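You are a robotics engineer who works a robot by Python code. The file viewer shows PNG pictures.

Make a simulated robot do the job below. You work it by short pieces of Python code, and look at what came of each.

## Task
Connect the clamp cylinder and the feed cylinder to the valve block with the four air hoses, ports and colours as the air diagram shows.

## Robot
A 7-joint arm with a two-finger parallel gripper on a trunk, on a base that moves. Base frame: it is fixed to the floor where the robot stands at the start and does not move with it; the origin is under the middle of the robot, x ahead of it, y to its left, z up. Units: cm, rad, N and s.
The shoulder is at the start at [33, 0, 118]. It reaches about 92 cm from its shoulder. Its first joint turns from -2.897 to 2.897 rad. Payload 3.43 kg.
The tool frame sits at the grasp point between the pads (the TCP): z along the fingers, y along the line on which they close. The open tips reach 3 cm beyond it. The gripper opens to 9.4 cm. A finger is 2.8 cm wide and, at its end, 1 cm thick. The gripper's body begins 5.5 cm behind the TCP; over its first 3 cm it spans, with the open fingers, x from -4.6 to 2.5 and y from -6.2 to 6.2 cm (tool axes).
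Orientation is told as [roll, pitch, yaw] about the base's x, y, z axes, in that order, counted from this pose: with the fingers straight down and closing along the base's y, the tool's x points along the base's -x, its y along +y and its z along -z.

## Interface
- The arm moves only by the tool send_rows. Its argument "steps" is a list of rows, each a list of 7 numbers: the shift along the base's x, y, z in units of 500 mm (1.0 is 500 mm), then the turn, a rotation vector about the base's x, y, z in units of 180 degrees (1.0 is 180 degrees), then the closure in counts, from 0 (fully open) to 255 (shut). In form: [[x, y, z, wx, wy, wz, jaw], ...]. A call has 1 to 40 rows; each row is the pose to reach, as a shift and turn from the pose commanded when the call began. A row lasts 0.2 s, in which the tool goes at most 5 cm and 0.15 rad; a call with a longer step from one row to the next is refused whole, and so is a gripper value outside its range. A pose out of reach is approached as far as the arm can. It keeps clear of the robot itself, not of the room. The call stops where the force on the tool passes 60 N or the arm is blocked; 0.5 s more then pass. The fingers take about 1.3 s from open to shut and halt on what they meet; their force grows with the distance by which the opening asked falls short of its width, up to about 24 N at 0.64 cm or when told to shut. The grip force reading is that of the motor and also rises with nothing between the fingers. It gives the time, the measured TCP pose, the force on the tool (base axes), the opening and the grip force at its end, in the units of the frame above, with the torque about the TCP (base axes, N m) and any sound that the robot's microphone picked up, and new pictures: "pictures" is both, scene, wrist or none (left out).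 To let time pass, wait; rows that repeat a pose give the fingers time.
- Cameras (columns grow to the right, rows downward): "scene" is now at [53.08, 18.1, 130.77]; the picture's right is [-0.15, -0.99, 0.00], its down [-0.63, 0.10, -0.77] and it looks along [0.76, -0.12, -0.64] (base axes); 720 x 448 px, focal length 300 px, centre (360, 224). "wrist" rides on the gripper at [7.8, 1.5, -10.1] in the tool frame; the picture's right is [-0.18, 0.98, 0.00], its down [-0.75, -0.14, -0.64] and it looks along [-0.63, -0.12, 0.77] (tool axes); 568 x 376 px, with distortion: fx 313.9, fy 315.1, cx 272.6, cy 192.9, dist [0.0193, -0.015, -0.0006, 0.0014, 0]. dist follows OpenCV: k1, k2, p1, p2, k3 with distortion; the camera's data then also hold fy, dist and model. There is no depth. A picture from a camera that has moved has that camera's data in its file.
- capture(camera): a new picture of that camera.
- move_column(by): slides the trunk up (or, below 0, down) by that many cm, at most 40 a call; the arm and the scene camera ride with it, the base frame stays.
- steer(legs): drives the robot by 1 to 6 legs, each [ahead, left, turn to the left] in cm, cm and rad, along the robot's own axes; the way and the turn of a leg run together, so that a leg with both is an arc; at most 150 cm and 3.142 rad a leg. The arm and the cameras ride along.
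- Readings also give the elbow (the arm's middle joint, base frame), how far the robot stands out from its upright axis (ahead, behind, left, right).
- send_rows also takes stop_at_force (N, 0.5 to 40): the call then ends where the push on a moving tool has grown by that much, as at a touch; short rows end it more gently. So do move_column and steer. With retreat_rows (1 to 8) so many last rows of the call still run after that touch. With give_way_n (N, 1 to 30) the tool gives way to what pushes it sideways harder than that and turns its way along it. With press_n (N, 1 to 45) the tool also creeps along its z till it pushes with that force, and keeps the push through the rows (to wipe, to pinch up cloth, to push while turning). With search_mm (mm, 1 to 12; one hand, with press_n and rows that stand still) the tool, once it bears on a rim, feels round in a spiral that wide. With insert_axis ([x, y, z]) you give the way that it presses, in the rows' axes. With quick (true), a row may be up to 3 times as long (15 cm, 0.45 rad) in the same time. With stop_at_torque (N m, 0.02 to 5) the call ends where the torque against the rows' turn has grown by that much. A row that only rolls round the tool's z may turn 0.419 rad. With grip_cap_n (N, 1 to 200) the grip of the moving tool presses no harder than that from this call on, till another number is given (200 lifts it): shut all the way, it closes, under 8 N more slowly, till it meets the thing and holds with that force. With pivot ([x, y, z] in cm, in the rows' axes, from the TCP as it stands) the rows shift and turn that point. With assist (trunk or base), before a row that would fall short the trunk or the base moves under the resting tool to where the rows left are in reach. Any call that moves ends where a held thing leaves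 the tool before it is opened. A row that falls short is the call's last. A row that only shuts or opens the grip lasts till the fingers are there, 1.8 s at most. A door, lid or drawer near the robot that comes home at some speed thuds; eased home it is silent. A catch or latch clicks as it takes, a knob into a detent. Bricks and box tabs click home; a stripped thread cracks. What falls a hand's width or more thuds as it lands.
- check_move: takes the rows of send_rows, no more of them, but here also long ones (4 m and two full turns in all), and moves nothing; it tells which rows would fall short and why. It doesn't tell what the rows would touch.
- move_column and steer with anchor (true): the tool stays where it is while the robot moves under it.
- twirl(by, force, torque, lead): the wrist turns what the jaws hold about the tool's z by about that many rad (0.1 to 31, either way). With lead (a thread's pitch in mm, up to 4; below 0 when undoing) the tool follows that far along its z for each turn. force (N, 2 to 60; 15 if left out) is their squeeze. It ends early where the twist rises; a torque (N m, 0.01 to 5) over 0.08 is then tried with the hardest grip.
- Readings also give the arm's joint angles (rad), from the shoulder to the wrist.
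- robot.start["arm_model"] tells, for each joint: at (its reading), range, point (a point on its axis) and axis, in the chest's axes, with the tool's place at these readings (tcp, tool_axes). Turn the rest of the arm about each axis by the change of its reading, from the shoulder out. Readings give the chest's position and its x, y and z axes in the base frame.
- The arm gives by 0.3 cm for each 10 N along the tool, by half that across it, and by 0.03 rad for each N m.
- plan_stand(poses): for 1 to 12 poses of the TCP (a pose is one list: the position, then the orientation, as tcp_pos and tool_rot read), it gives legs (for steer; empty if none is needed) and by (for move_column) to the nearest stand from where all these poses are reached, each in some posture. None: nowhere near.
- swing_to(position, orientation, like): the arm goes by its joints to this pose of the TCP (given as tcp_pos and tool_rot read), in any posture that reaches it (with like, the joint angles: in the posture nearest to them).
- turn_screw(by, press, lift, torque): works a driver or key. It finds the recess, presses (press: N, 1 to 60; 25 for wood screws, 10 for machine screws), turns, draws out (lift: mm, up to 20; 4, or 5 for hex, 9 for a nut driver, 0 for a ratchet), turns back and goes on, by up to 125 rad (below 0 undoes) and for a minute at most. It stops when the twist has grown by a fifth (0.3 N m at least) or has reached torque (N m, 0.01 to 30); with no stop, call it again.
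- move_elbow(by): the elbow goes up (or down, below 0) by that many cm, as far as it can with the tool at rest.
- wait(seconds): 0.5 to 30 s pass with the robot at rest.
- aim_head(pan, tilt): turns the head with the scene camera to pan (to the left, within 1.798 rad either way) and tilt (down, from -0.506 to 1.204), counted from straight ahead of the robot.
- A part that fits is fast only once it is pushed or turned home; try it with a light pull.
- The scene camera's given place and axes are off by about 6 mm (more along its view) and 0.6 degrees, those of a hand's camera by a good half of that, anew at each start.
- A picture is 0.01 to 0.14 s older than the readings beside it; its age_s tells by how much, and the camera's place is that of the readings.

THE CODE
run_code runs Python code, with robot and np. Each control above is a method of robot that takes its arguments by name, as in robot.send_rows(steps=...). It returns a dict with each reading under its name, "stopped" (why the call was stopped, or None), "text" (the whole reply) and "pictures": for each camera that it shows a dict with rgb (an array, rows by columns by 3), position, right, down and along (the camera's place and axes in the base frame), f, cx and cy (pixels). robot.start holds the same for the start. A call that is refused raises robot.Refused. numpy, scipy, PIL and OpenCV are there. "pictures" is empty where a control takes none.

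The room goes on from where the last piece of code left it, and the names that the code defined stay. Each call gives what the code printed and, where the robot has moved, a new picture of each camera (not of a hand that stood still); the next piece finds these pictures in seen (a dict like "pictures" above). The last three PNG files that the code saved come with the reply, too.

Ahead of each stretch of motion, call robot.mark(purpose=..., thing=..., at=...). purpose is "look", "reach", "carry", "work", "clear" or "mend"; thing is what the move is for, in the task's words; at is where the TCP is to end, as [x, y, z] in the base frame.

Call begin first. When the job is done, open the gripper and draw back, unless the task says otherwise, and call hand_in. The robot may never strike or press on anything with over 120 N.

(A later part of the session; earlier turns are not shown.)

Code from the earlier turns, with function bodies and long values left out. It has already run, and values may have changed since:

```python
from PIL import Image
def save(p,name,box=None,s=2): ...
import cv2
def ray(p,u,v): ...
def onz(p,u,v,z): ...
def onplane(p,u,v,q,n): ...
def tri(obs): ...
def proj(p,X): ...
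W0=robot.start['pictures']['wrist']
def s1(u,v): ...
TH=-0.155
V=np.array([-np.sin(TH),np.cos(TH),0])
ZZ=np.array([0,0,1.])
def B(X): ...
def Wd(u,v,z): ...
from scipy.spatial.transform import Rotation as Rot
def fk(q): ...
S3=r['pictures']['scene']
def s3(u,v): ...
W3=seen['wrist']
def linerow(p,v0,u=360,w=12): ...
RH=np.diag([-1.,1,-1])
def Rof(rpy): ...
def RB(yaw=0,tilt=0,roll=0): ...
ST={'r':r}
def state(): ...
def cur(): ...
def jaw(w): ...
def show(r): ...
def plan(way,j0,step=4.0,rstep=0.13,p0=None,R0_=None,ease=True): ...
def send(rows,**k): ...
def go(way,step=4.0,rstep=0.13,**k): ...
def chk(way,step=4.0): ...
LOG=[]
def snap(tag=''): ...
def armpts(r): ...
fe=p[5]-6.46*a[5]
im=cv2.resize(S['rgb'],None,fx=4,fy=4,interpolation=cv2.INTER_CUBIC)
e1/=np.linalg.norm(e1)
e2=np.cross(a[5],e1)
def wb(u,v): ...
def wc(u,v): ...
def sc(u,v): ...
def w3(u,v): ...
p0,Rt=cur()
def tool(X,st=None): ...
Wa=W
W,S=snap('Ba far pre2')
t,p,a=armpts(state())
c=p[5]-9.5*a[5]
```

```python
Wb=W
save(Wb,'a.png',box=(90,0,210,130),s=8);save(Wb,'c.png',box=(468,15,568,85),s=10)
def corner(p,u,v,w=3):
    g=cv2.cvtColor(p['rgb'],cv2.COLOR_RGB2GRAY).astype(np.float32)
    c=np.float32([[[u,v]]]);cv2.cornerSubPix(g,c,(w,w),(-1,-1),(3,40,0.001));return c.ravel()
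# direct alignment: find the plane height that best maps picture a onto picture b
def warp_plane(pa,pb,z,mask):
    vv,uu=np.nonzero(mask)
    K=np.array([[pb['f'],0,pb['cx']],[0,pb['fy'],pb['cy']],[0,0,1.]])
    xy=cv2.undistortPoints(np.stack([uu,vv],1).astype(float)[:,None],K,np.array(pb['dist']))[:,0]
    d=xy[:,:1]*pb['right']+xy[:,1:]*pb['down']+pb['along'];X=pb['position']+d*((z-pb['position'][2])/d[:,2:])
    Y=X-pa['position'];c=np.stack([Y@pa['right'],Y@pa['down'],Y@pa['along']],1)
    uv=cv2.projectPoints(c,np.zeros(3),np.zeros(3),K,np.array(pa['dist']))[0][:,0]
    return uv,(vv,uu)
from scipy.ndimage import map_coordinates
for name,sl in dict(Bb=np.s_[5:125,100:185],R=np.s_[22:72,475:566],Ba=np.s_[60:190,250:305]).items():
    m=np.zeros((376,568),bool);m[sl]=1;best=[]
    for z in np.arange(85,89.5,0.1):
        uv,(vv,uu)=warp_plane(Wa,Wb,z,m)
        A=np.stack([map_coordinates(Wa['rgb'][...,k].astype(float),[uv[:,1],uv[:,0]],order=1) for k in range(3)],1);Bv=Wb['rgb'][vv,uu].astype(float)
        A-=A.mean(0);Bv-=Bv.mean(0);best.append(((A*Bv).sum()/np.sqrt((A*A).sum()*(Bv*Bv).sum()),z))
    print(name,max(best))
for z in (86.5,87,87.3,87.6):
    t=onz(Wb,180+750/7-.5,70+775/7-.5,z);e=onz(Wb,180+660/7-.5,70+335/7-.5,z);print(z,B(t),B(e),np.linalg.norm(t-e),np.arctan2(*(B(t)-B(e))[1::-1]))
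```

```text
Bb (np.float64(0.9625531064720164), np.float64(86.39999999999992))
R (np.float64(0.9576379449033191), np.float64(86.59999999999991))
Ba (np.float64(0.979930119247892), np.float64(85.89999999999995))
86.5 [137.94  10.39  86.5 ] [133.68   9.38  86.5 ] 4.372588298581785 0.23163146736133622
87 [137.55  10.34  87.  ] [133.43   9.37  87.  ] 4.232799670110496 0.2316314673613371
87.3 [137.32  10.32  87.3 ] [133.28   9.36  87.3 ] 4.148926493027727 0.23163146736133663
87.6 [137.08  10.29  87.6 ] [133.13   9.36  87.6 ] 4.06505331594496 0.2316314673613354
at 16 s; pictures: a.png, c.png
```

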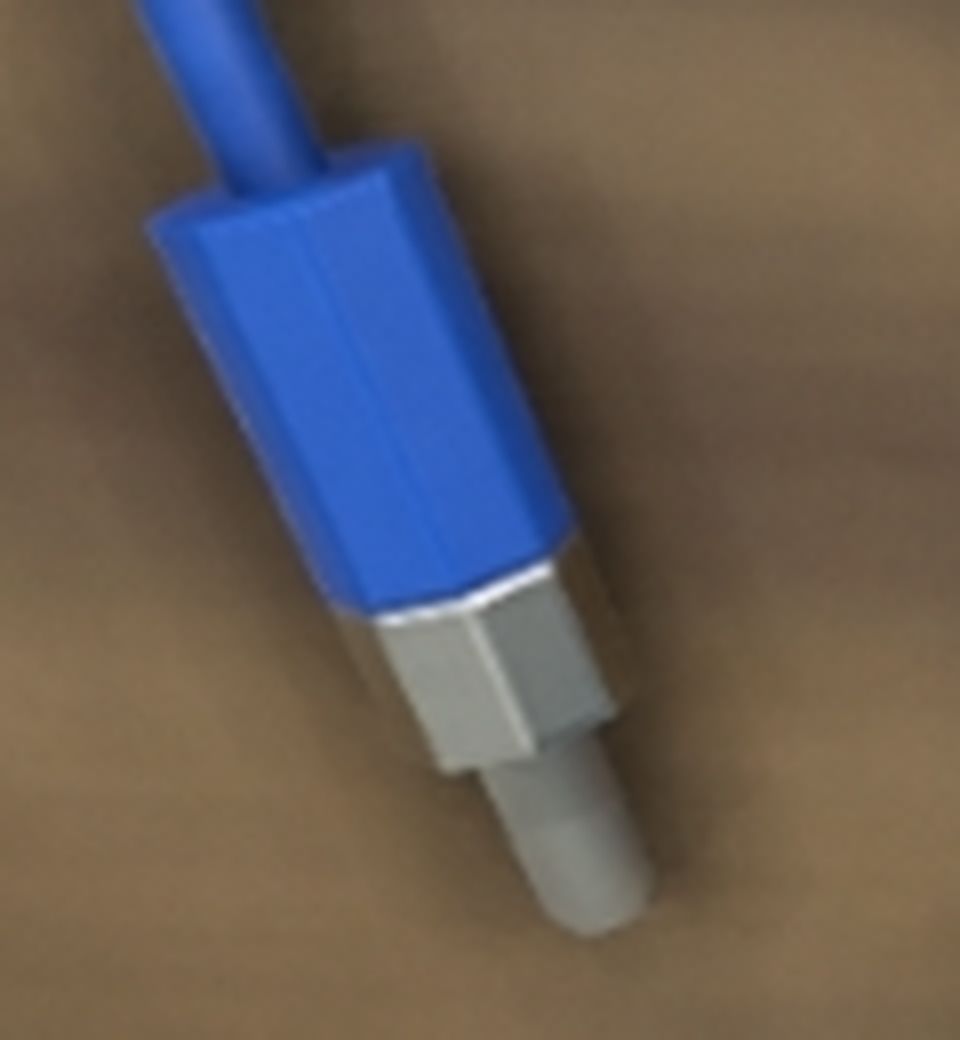

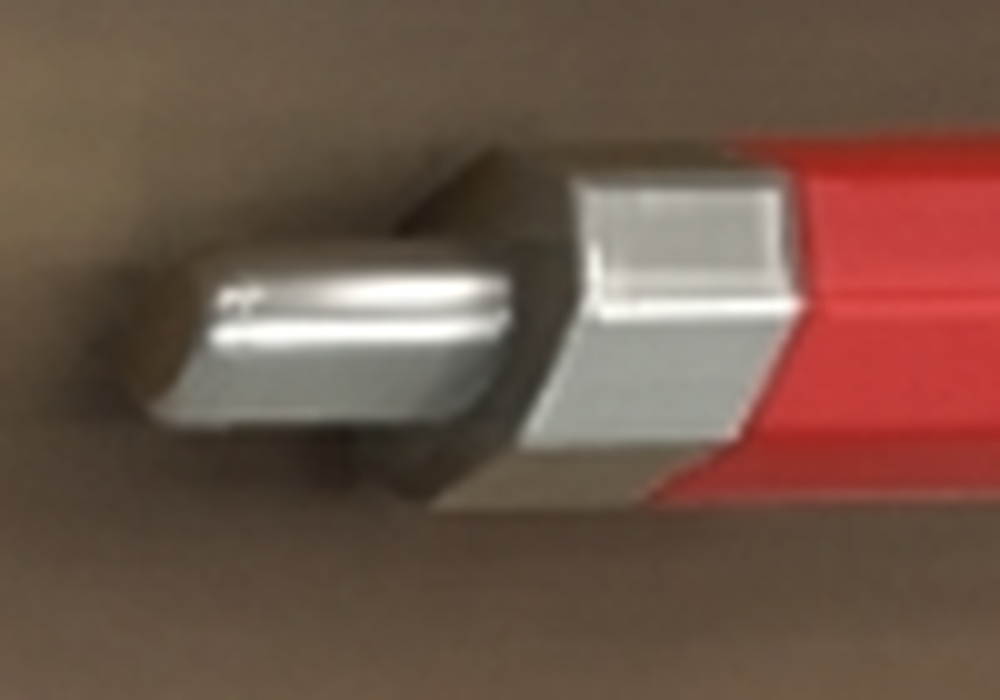

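```python
def l5():
    t,p,a=armpts(state());c=p[5]-9.5*a[5];return B(c)[0]+3.3*np.sqrt(1-B(a[5])[0]**2)
r=robot.move_elbow(by=8);ST['r']=r;show(r);print(l5())
go([((134.35,9.6,90.3),RB(0.23),jaw(3.2)),((134.35,9.6,88.2),RB(0.23),jaw(3.2))],step=0.4,stop_at_force=3)
print(l5())
W,S=snap('Ba far touch')
save(W,'b.png',box=(180,90,380,250),s=7)
```

```text
stop: None | tcp(b) [133.61   9.26  92.27] rot [-0.002, -0.005, 0.229] F(b) [ 0.43 -0.14  0.3 ] T [-0.04 -0.01  0.01] w 3.22 gf 0.0
   q [-0.236, 1.431, 2.314, 1.04, -1.857, -0.86, -0.986] elbow [116.6   29.27 133.35] chest [ 80.67  23.39 140.98] t 18.1
142.38470530032671
stop: stopped in row 11: the force on the tool changed by as much as was asked; the commanded pose now lies on the row's line, as far along as the tool got | tcp(b) [134.34   9.59  88.95] rot [0.001, 0.0, 0.225] F(b) [-0.33 -0.46  2.3 ] T [ 0.02  0.01 -0.03] w 3.22 gf 0.0
   q [-0.248, 1.3, 2.18, 0.902, -1.737, -0.929, -0.915] elbow [115.59  28.8  128.56] chest [ 80.68  23.48 140.63] t 20.9
   > joints allow a turn about the tool's z of: [3.84, -2.094]
   > stopped in row 11: the force on the tool changed by as much as was asked; the commanded pose now lies on the row's line, as far along as the tool got
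142.99679216875938
at 21 s; pictures: scene, wrist, b.png
```

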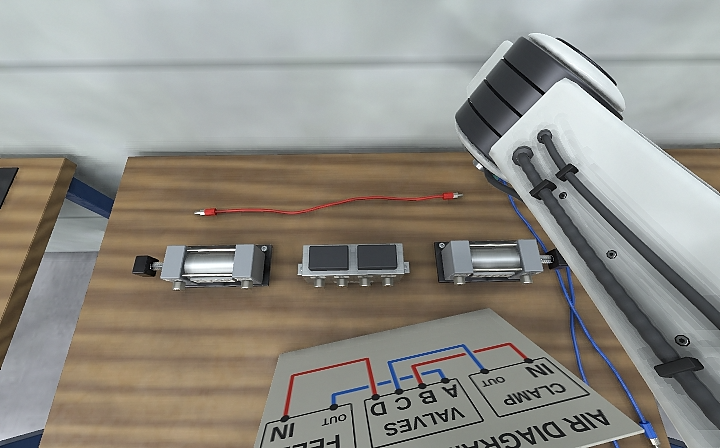

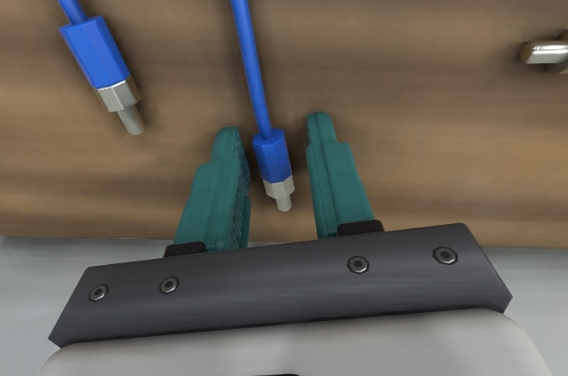

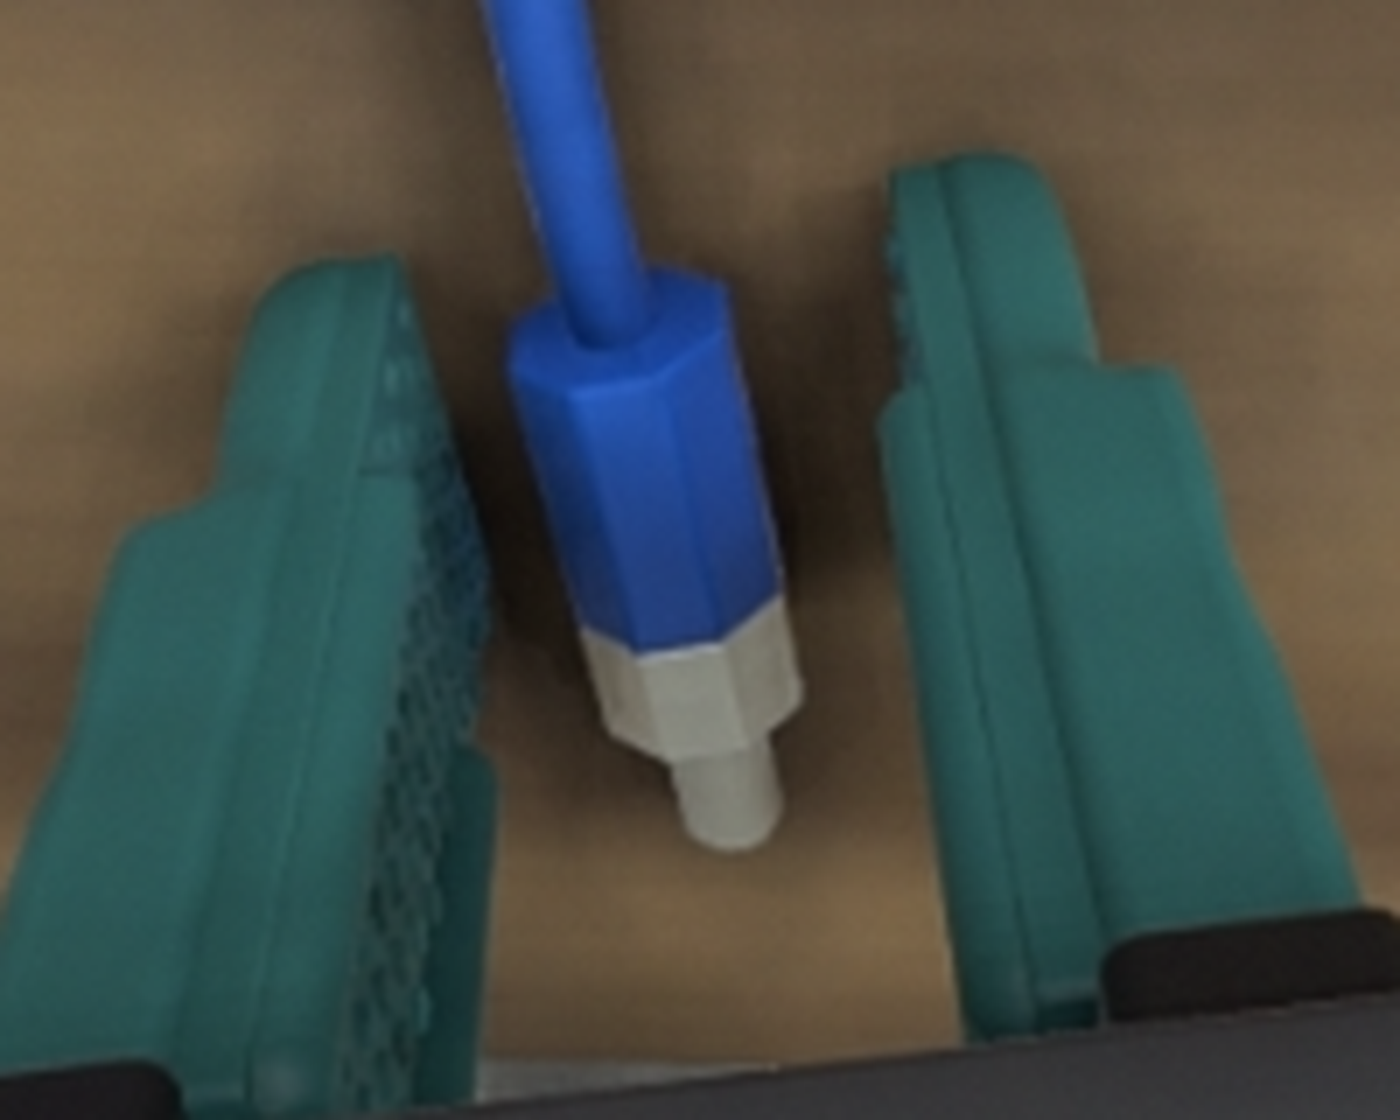

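```python
ZT=85.95;ZP=ZT+0.7
t=onz(W,180+733/7-.5,90+815/7-.5,ZP);e=onz(W,180+615/7-.5,90+320/7-.5,ZP);print(tool(t),tool(e),np.linalg.norm(t-e))
def rel(d,j=None,rv=(0,0,0)):
    return [*(Wd(*d)/50),*(Wd(*rv)/np.pi),ST['jaw'] if j is None else j]
send([rel((0,0,0.15)),rel((0,0,0.15),255)])
W,S=snap('Ba far grip')
save(W,'b.png',box=(180,90,380,250),s=7)
```

```text
[-3.61 -0.03  2.3 ] [ 0.71 -0.09  2.3 ] 4.3191587954895345
stop: None | tcp(b) [134.3    9.83  89.16] rot [0.001, 0.001, 0.225] F(b) [-0.71 -0.62 -0.4 ] T [-0.01  0.03 -0.01] w 1.37 gf 24.1
   q [-0.253, 1.306, 2.18, 0.915, -1.735, -0.93, -0.922] elbow [115.42  29.27 129.02] chest [ 80.68  23.48 140.63] t 22.0
   > joints allow a turn about the tool's z of: [3.84, -2.094]
at 22 s; pictures: scene, wrist, b.png
```

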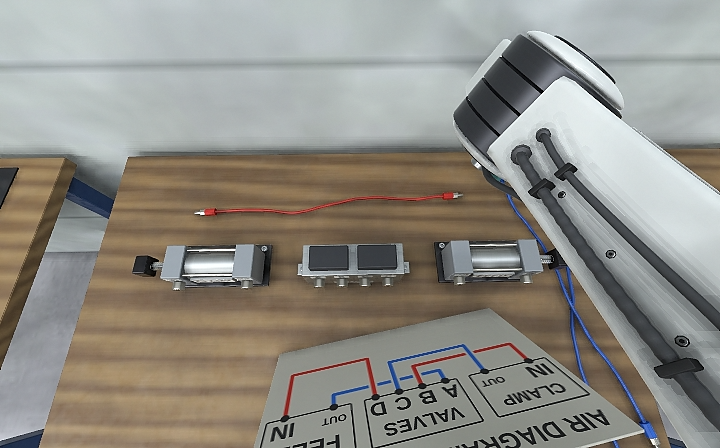

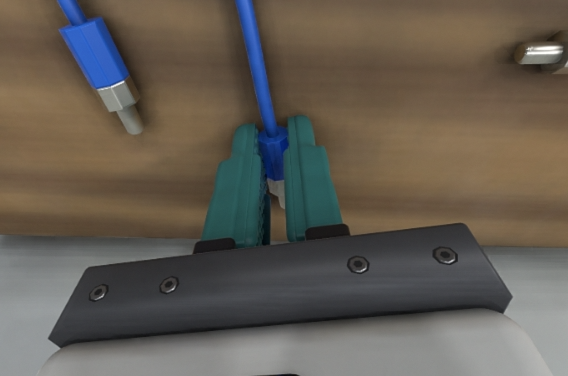

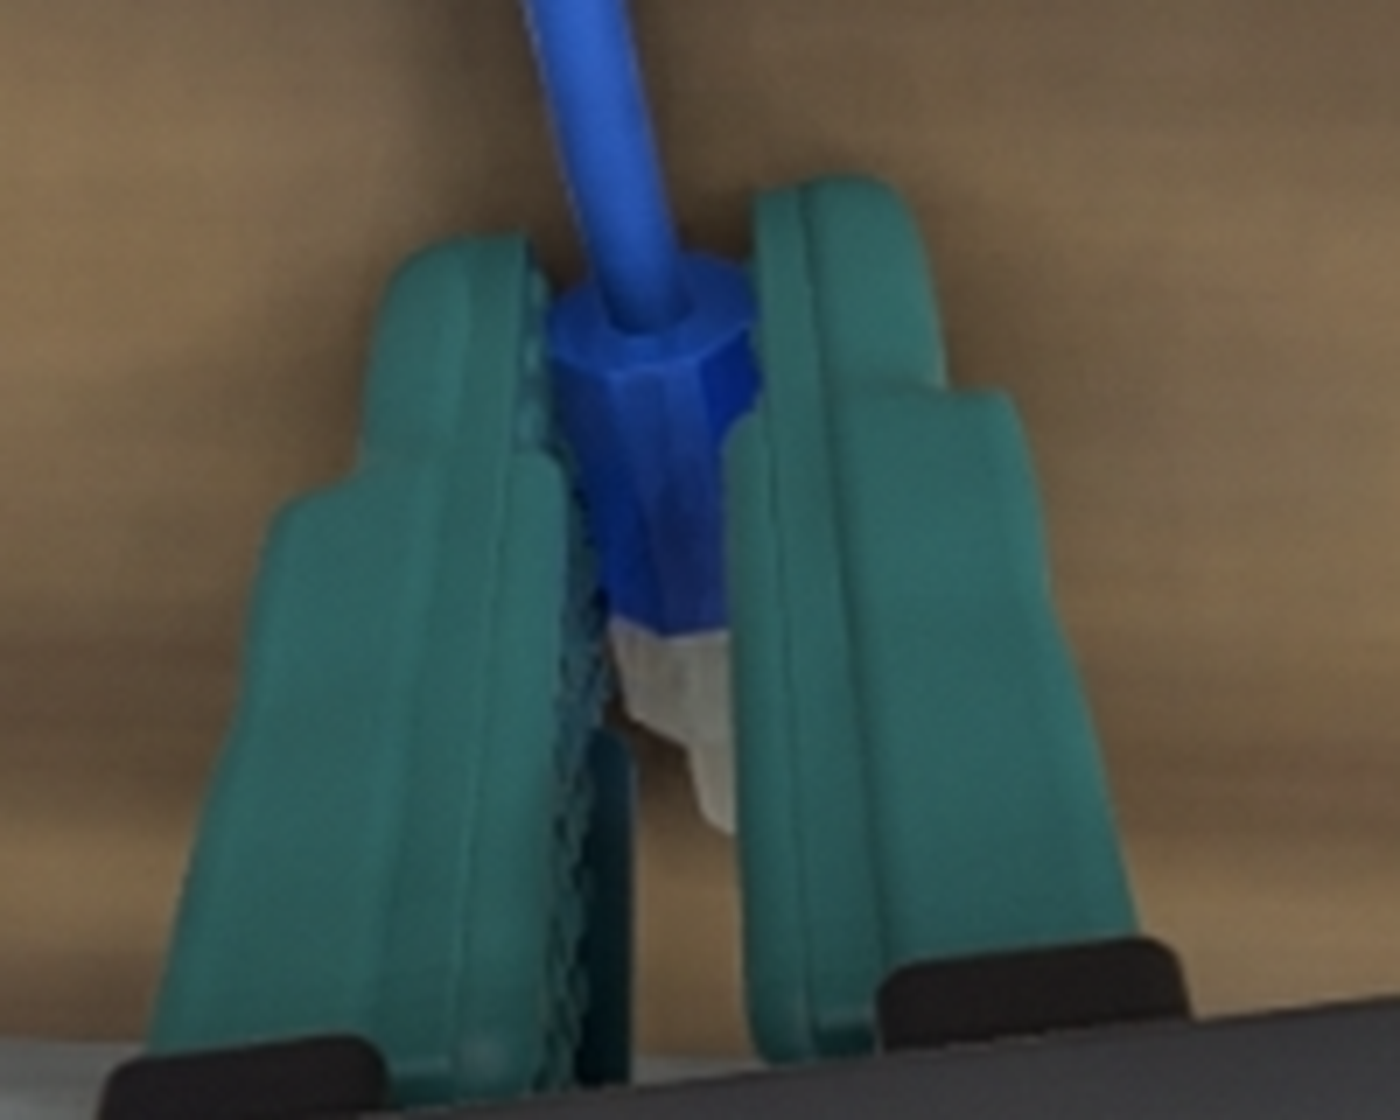

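```python
robot.mark(purpose="carry",thing="first blue hose to valve port C",at=list(Wd(101.5,42,99)))
way=[((132.5,7.5,96),RB(0.2),255),((126,4.5,108),RB(0.15),255),((117,10,115),RB(0.1),255),((108,26,111),RB(0.03),255),((101.5,41.5,99),RB(0),255)]
go(way,step=3.5)
W,S=snap('C far')
save(W,'a.png',s=2.5);save(S,'b.png',s=2)
```

```text
stop: None | tcp(b) [101.38  41.55  99.06] rot [-0.001, -0.002, 0.008] F(b) [ 0.69 -0.5   0.2 ] T [-0.02  0.04  0.04] w 1.4 gf 24.2
   q [-1.74, 1.435, 2.155, 2.155, -1.107, -1.178, -0.564] elbow [ 77.79  59.59 133.63] chest [ 80.62  23.48 140.62] t 27.9
   > joints allow a turn about the tool's z of: [0.698, -3.142]
at 28 s; pictures: scene, wrist, a.png, b.png
```

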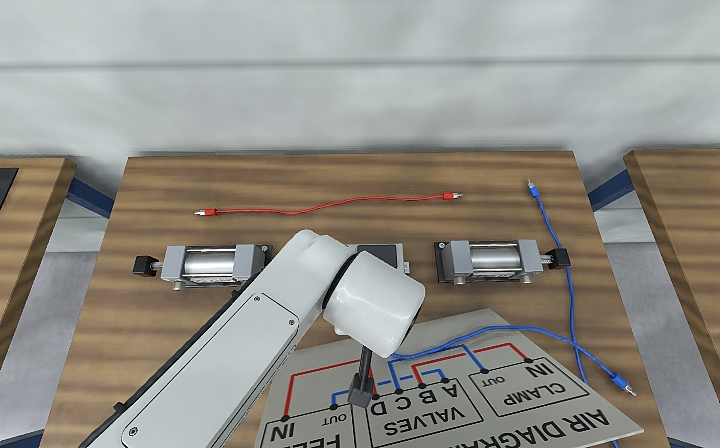

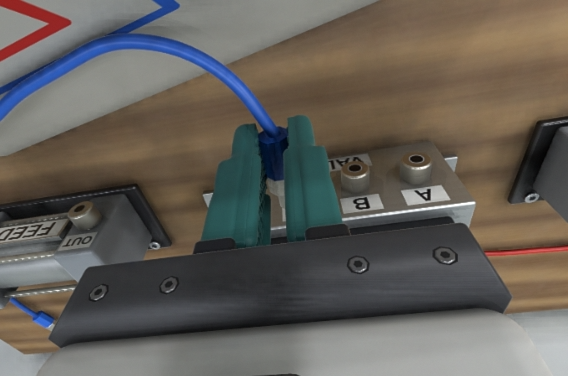

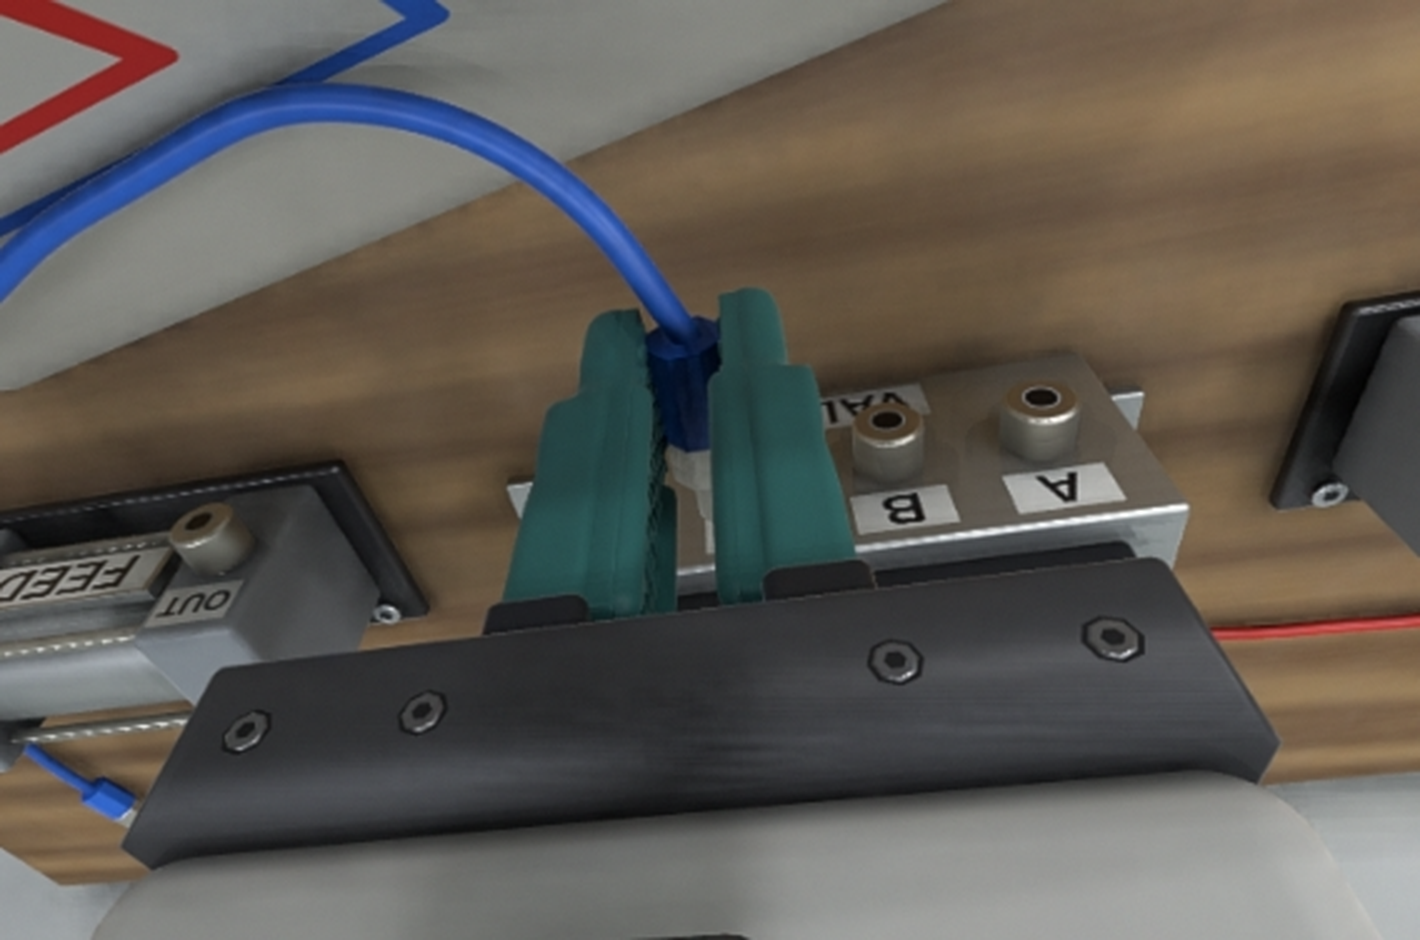

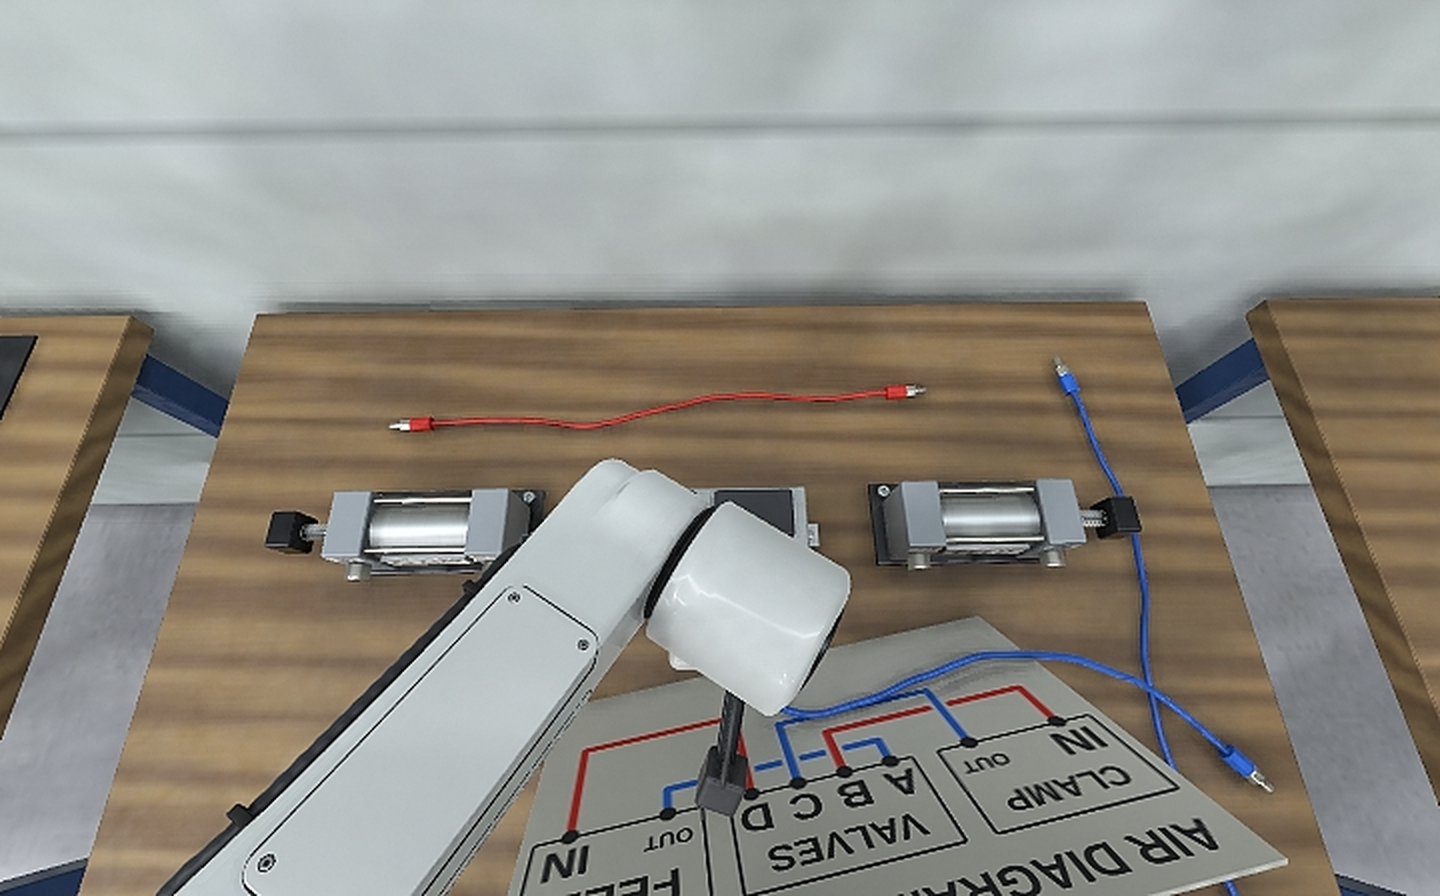

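```python
def hole(p,u,v,w=9,dbg=False):
    g=p['rgb'].astype(float).mean(2);u0,v0=int(round(u)),int(round(v));s=8
    sub=g[v0-w:v0+w+1,u0-w:u0+w+1];big=cv2.resize(sub,None,fx=s,fy=s,interpolation=cv2.INTER_CUBIC)
    c=w*s+s//2;lo=big[c-2*s:c+2*s,c-2*s:c+2*s].min();hi=np.percentile(big,60)
    m=(big<lo+0.45*(hi-lo)).astype(np.uint8);n,lab=cv2.connectedComponents(m)
    yy,xx=np.unravel_index(np.argmin(big[c-2*s:c+2*s,c-2*s:c+2*s]),(4*s,4*s));m=(lab==lab[yy+c-2*s,xx+c-2*s]).astype(np.uint8)
    cnt=max(cv2.findContours(m,cv2.RETR_EXTERNAL,cv2.CHAIN_APPROX_NONE)[0],key=len)
    (x,y),(a,b),ang=cv2.fitEllipse(cnt)
    if dbg: print('ell',round(a/s,2),round(b/s,2),round(ang))
    return u0-w+(x+.5)/s-.5,v0-w+(y+.5)/s-.5
OBS=[]
def addhole(name,p,u,v,w=9):
    h=hole(p,u,v,w,True);OBS.append((name,len(LOG)-1,p,*h));return h
Wc=W
for n,u,v in[('A',1040,398),('B',886,420),('fOUT',197,523)]:
    h=addhole(n,W,u/2.5,v/2.5);print(n,np.round(h,2),[B(onz(W,*h,z)) for z in (89.5,90,90.5)])
save(W,'a.png',box=(320,135,480,235),s=8)
save(W,'b.png',box=(220,110,330,230),s=8)
```

```text
ell 5.76 12.09 91
A [416.04 158.51] [array([108.44,  50.93,  89.5 ]), array([108.07,  50.72,  90.  ]), array([107.69,  50.52,  90.5 ])]
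ell 5.82 11.3 87
B [354.38 167.58] [array([108.46,  46.45,  89.5 ]), array([108.08,  46.36,  90.  ]), array([107.7 ,  46.26,  90.5 ])]
ell 4.62 10.94 62
fOUT [ 79.04 208.14] [array([108.59,  23.47,  89.5 ]), array([108.21,  23.97,  90.  ]), array([107.82,  24.46,  90.5 ])]
at 28 s; pictures: a.png, b.png
```

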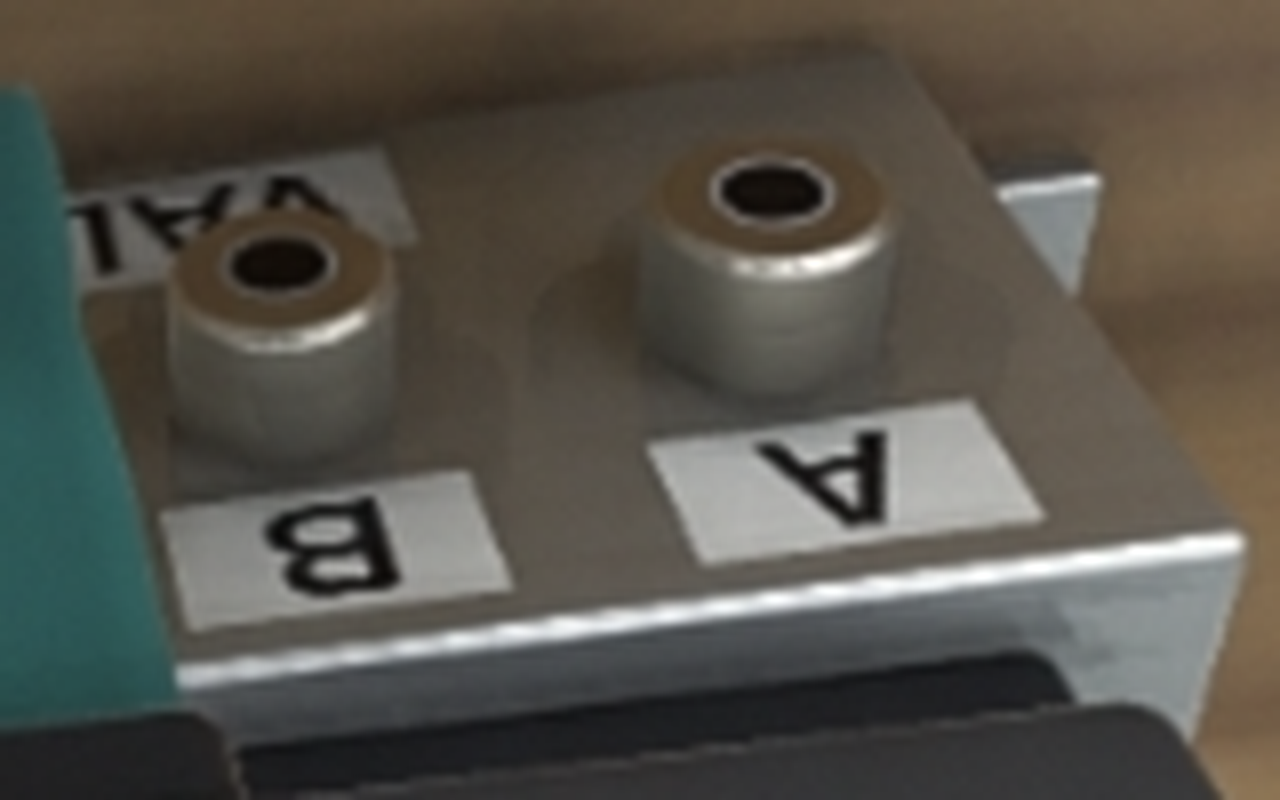

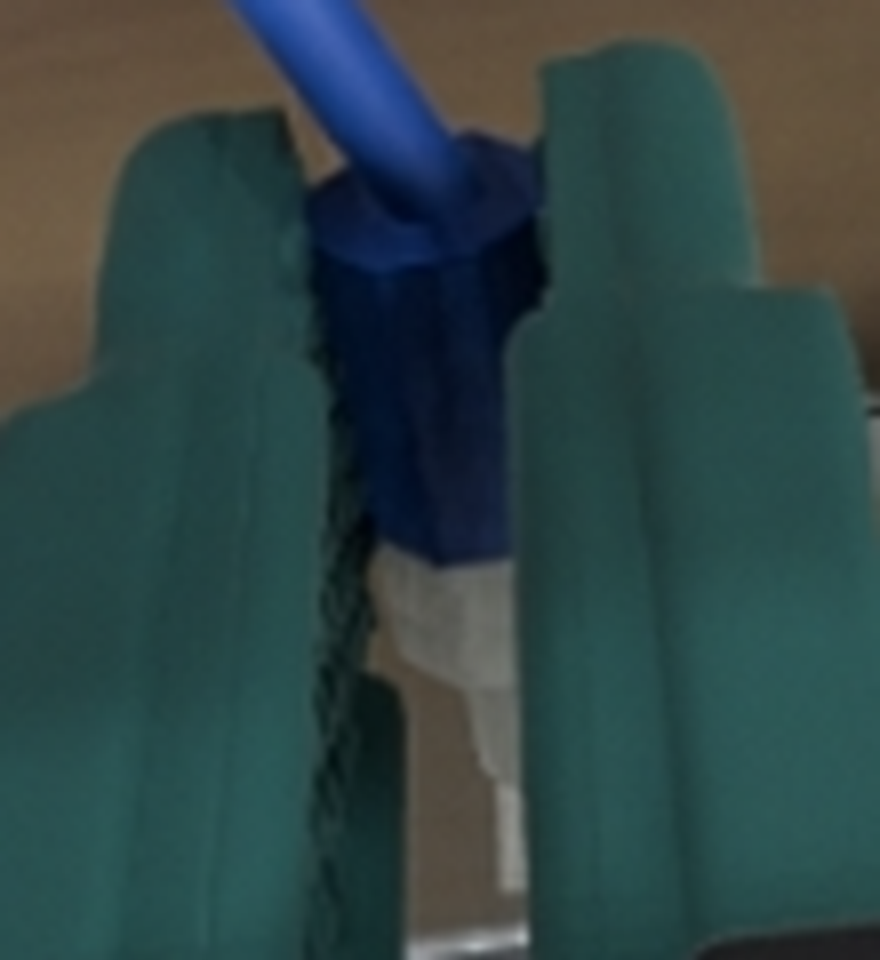

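```python
go([((102.6,41.95,92.0),RB(0),255)],step=2.5)
W,S=snap('C near')
save(W,'a.png',s=2.5)
ims=[]
for p,boxes in [(W0,[(160,125,190,155),(362,90,392,120)]),(LOG[2]['W'],[(222,115,252,145),(292,102,322,132)])]:
    for b in boxes: ims.append(np.array(Image.fromarray(p['rgb']).crop(b).resize((360,360),Image.BICUBIC)))
Image.fromarray(np.hstack(ims)).save('b.png')
save(W,'c.png',box=(180,160,500,260),s=4.5)
```

```text
stop: None | tcp(b) [102.71  41.82  91.98] rot [-0.005, 0.003, -0.009] F(b) [ 0.12  0.52 -0.1 ] T [-0.01  0.01  0.02] w 1.4 gf 23.8
   q [-1.693, 1.309, 2.236, 1.974, -1.021, -1.108, -0.499] elbow [ 79.51  58.63 128.69] chest [ 80.62  23.48 140.62] t 29.5
   > joints allow a turn about the tool's z of: [0.873, -3.491]
at 30 s; pictures: scene, wrist, a.png, b.png, c.png
```

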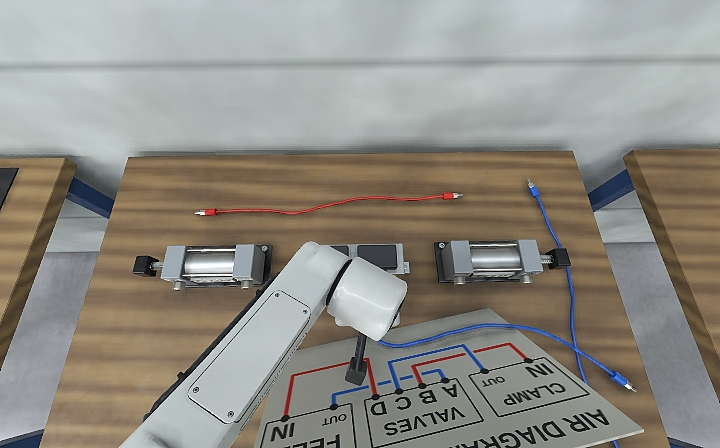

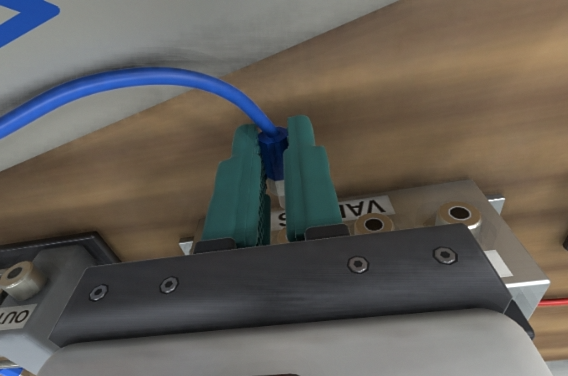

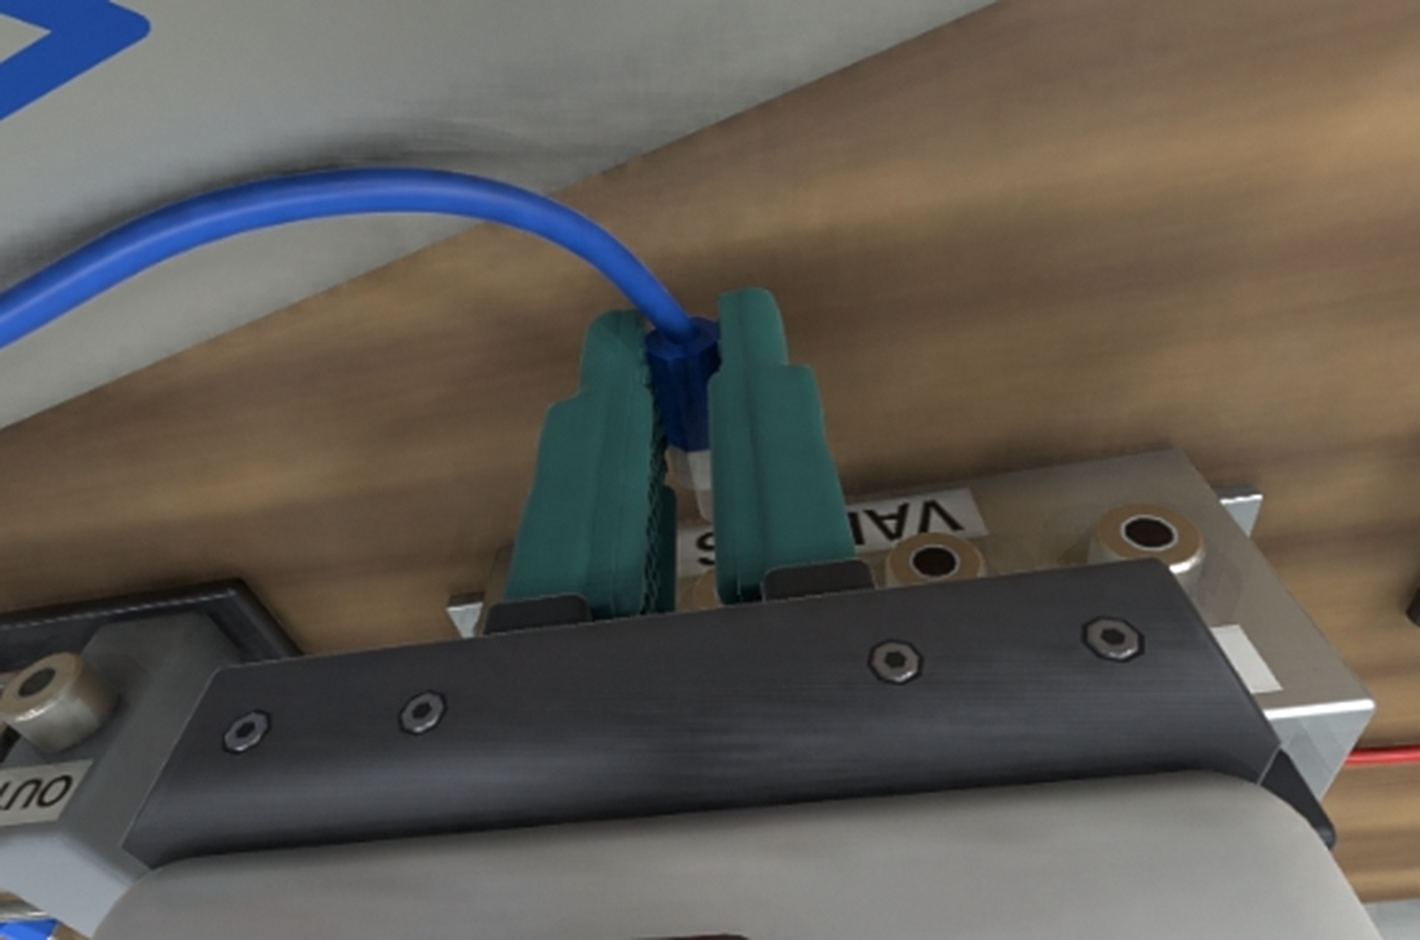

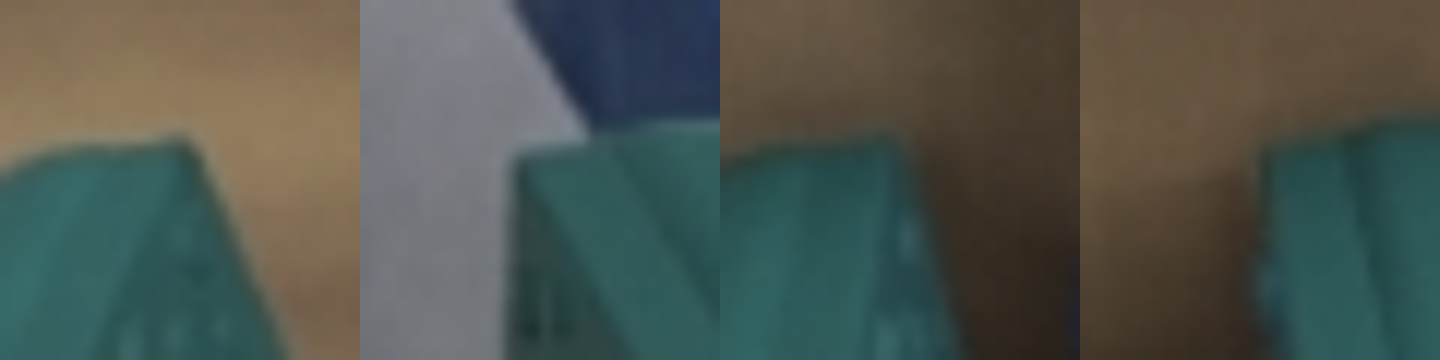

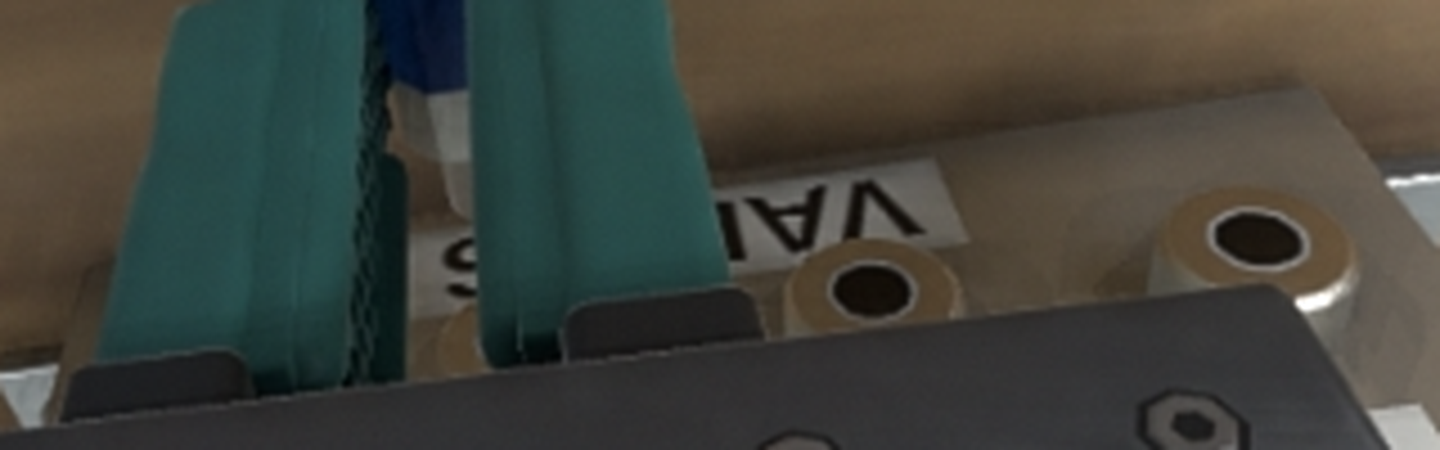

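```python
from scipy.optimize import least_squares
for n,u,v,w in[('A',1148,532,13),('B',934,562,12),('fOUT',37,683,11)]:
    h=addhole(n,W,u/2.5,v/2.5,w);print(n,np.round(h,2),[B(onz(W,*h,z)) for z in (89,89.5,90)])
for n in('A','B','fOUT'):
    X,e=tri([(o[2],o[3],o[4]) for o in OBS if o[0]==n]);print(n,B(X),e)
# camera in tool frame from all logs
def camtool(L):
    p=np.array(L['r']['tcp_pos']);R=Rof(L['r']['tool_rot']);w=L['W']
    return R.T@(w['position']-p),R.T@np.array([w['right'],w['down'],w['along']]).T
for L in LOG: c,Rc=camtool(L);print(np.round(c,3).tolist(),np.round(Rc[:,2],4).tolist(),np.round(Rc[:,0],4).tolist())
CT=np.mean([camtool(L)[0] for L in LOG],0);RC=Rot.from_matrix([camtool(L)[1] for L in LOG]).mean().as_matrix()
def tcam(c=None,R=None):
    c=CT if c is None else c;R=RC if R is None else R
    d={k:W[k] for k in('f','fy','cx','cy','dist')};d.update(position=c,right=R[:,0],down=R[:,1],along=R[:,2]);return d
TC=tcam()
pts=[(160+188/12-.5,125+135/12-.5,-9.39/2),(362+152/12-.5,90+157/12-.5,9.39/2),(222+181/12-.5,115+135/12-.5,-3.22/2),(292+183/12-.5,102+150/12-.5,3.22/2)]
def f(x): return np.concatenate([proj(TC,[x[0],x[1]+y+np.sign(y)*x[3],x[2]])-[u,v] for u,v,y in pts])
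s=least_squares(f,[1.2,0,3,0]);print('tip corner x,y0,z,pad',s.x,s.fun)
```

```text
ell 10.42 18.5 100
A [459.06 212.71] [array([109.08,  51.35,  89.  ]), array([108.54,  51.05,  89.5 ]), array([108.  ,  50.75,  90.  ])]
ell 10.74 16.38 93
B [373.31 224.23] [array([109.12,  46.67,  89.  ]), array([108.58,  46.55,  89.5 ]), array([108.04,  46.43,  90.  ])]
ell 6.79 17.03 55
fOUT [ 14.18 272.51] [array([109.25,  22.66,  89.  ]), array([108.71,  23.46,  89.5 ]), array([108.16,  24.27,  90.  ])]
A [108.13  50.79  89.9 ] [0.03, 0.03]
B [108.16  46.41  89.89] [0.04, 0.04]
fOUT [108.6   23.53  89.55] [0.05, 0.05]
[7.531, 1.436, -9.921] [-0.6289, -0.1195, 0.7682] [-0.1837, 0.983, 0.0025]
[7.713, 1.428, -9.917] [-0.6311, -0.1185, 0.7666] [-0.1855, 0.9826, -0.001]
[7.558, 1.452, -10.069] [-0.6306, -0.1191, 0.767] [-0.1833, 0.9831, 0.0019]
[7.649, 1.438, -9.961] [-0.6308, -0.1205, 0.7665] [-0.1837, 0.983, 0.0034]
[7.652, 1.351, -9.997] [-0.6297, -0.1202, 0.7675] [-0.186, 0.9826, 0.0012]
[7.658, 1.577, -9.975] [-0.6306, -0.1178, 0.7672] [-0.1846, 0.9828, -0.0008]
tip corner x,y0,z,pad [0.86 0.08 3.65 0.08] [ 0.37  0.62  0.12 -0.61 -0.21  0.21 -0.27 -0.17]
at 30 s; pictures: none, as the robot has not moved
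```

```python
def f(x):
    cam=tcam(CT+x[:3],RC@Rot.from_rotvec([0,0,x[3]]).as_matrix())
    return np.concatenate([proj(cam,[1.4,y+np.sign(y)*x[4],3.0])-[u,v] for u,v,y in pts])
s=least_squares(f,np.zeros(5));print(s.x,np.round(s.x[3],4),s.fun)
DC=s.x[:3].copy();DR=Rot.from_rotvec([0,0,s.x[3]]).as_matrix()
def fix(w,roll=True):
    Rw=np.array([w['right'],w['down'],w['along']]).T;Rt=Rw@RC.T;R2=Rw@DR if roll else Rw
    d=dict(w);d.update(position=w['position']+Rt@DC,right=R2[:,0],down=R2[:,1],along=R2[:,2]);return d
def campose(w):
    Rw=np.array([w['right'],w['down'],w['along']]).T;Rt=Rw@RC.T;return w['position']-Rt@CT,Rt
for L in LOG:
    p,R=campose(L['W']);t,_,_=armpts(L['r']);print(L['tag'],B(p),B(L['r']['tcp_pos']),B(t),np.round(Rot.from_matrix(R@RH).as_euler('xyz')-[0,0,TH],4).tolist())
for roll in (False,True):
  for i in (4,5):
    o={k[0]:k for k in OBS if k[1]==i};cam=fix(o['A'][2],roll)
    def g(x):
        d=Wd(x[3],-1,x[4]);d/=np.linalg.norm(d)
        return np.concatenate([proj(cam,Wd(*x[:3])+d*k)-o[n][3:5] for n,k in(('A',-9),('B',-4.5),('fOUT',18.5))])
    s2=least_squares(g,[108,42,90,0,0]);print(roll,i,s2.x[:3],np.round(s2.x[3:],4).tolist(),s2.fun)
TCF=tcam(CT+DC,RC@DR)
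c2=fix(LOG[2]['W']);st=campose(LOG[2]['W'])
t=onz(c2,180+733/7-.5,90+815/7-.5,86.72);e=onz(c2,180+615/7-.5,90+320/7-.5,86.72);print(tool(t,st),tool(e,st),np.linalg.norm(t-e),'in grip',tool(t,campose(LOG[3]['W'])))
```

```text
[ 0.54 -0.06 -0.64 -0.01  0.08] -0.0061 [ 0.26  0.01  0.22 -0.   -0.25 -0.03 -0.23  0.02]
Ba far pre [131.03   8.54  97.02] [130.95   8.54  97.09] [131.06   8.63  97.02] [0.002, 0.0039, 0.1858]
Ba far pre2 [133.62   9.33  92.21] [133.69   9.35  92.26] [133.6    9.42  92.17] [-0.002, -0.0053, 0.2279]
Ba far touch [134.41   9.62  89.05] [134.34   9.59  88.95] [134.4    9.77  88.98] [0.0003, -0.0002, 0.2262]
Ba far grip [134.29   9.8   89.16] [134.3    9.83  89.16] [134.31   9.78  89.22] [-0.0013, 0.0004, 0.2258]
C far [101.35  41.44  99.08] [101.38  41.55  99.06] [101.44  41.6   98.99] [-0.0009, -0.0015, 0.0065]
C near [102.68  41.97  91.98] [102.71  41.82  91.98] [102.68  41.87  91.87] [-0.0031, 0.0026, -0.0091]
False 4 [108.    41.9   90.09] [0.0035, 0.0024] [-0.   -0.03  0.01  0.04 -0.   -0.01]
False 5 [108.03  41.99  90.18] [0.0048, 0.0011] [ 0.01  0.04 -0.01 -0.06  0.    0.01]
True 4 [107.99  41.89  90.08] [0.0082, 0.0062] [-0.   -0.03  0.01  0.04 -0.   -0.01]
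True 5 [108.02  42.01  90.17] [0.0095, 0.0049] [ 0.01  0.04 -0.01 -0.06  0.    0.01]
[-3.51 -0.16  2.33] [ 1.01 -0.24  2.33] 4.5166801576211775 in grip [-3.58 -0.36  2.43]
at 30 s; pictures: none, as the robot has not moved
```

```python
DR=np.eye(3);TCF=tcam(CT+DC,RC)
def overlay(w,name,rear=0.95,z=2.43,y=0,tilt=0,box=(230,110,320,250),s=8,ports=(),yaw=0):
    im=cv2.resize(w['rgb'][box[1]:box[3],box[0]:box[2]],None,fx=s,fy=s,interpolation=cv2.INTER_CUBIC)
    im=np.clip(255*(im/255.)**0.7,0,255).astype(np.uint8)
    ax=np.array([-np.cos(tilt),yaw,-np.sin(tilt)]);e1=np.array([0,1.,0]);e2=np.cross(ax,e1);c0=np.array([rear,y,z])
    def dr(cam,c,e1,e2,r,col):
        P=np.array([(proj(cam,c+r*(e1*np.cos(k)+e2*np.sin(k)))+.5-box[:2])*s for k in np.linspace(0,6.283,30)])
        cv2.polylines(im,[np.int32(P)],True,col,1)
    for l,r_ in[(0,.79),(2.3,.79),(3.15,.79),(3.15,.35),(4.53,.35)]: dr(TCF,c0+ax*l,e1,e2,r_,(255,255,0))
    for P in ports:
        for r_ in(.42,1.0): dr(fix(w),Wd(*P),V,ZZ,r_,(255,0,255))
    if name: Image.fromarray(im).save(name)
    return im
PORT={'A':(108.0,50.97,90.14),'B':(108.0,46.47,90.14),'C':(108.02,41.97,90.14),'D':(108.04,37.47,90.14),'fOUT':(108.1,23.47,90.15),'fIN':(108.15,10.47,90.15),'cOUT':(107.95,64.97,90.14),'cIN':(107.9,77.97,90.14)}
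a=overlay(LOG[3]['W'],None);b=overlay(W,None,ports=[PORT['C']])
Image.fromarray(np.hstack([a,b])).save('a.png')
```

```text
at 30 s; pictures: a.png
```

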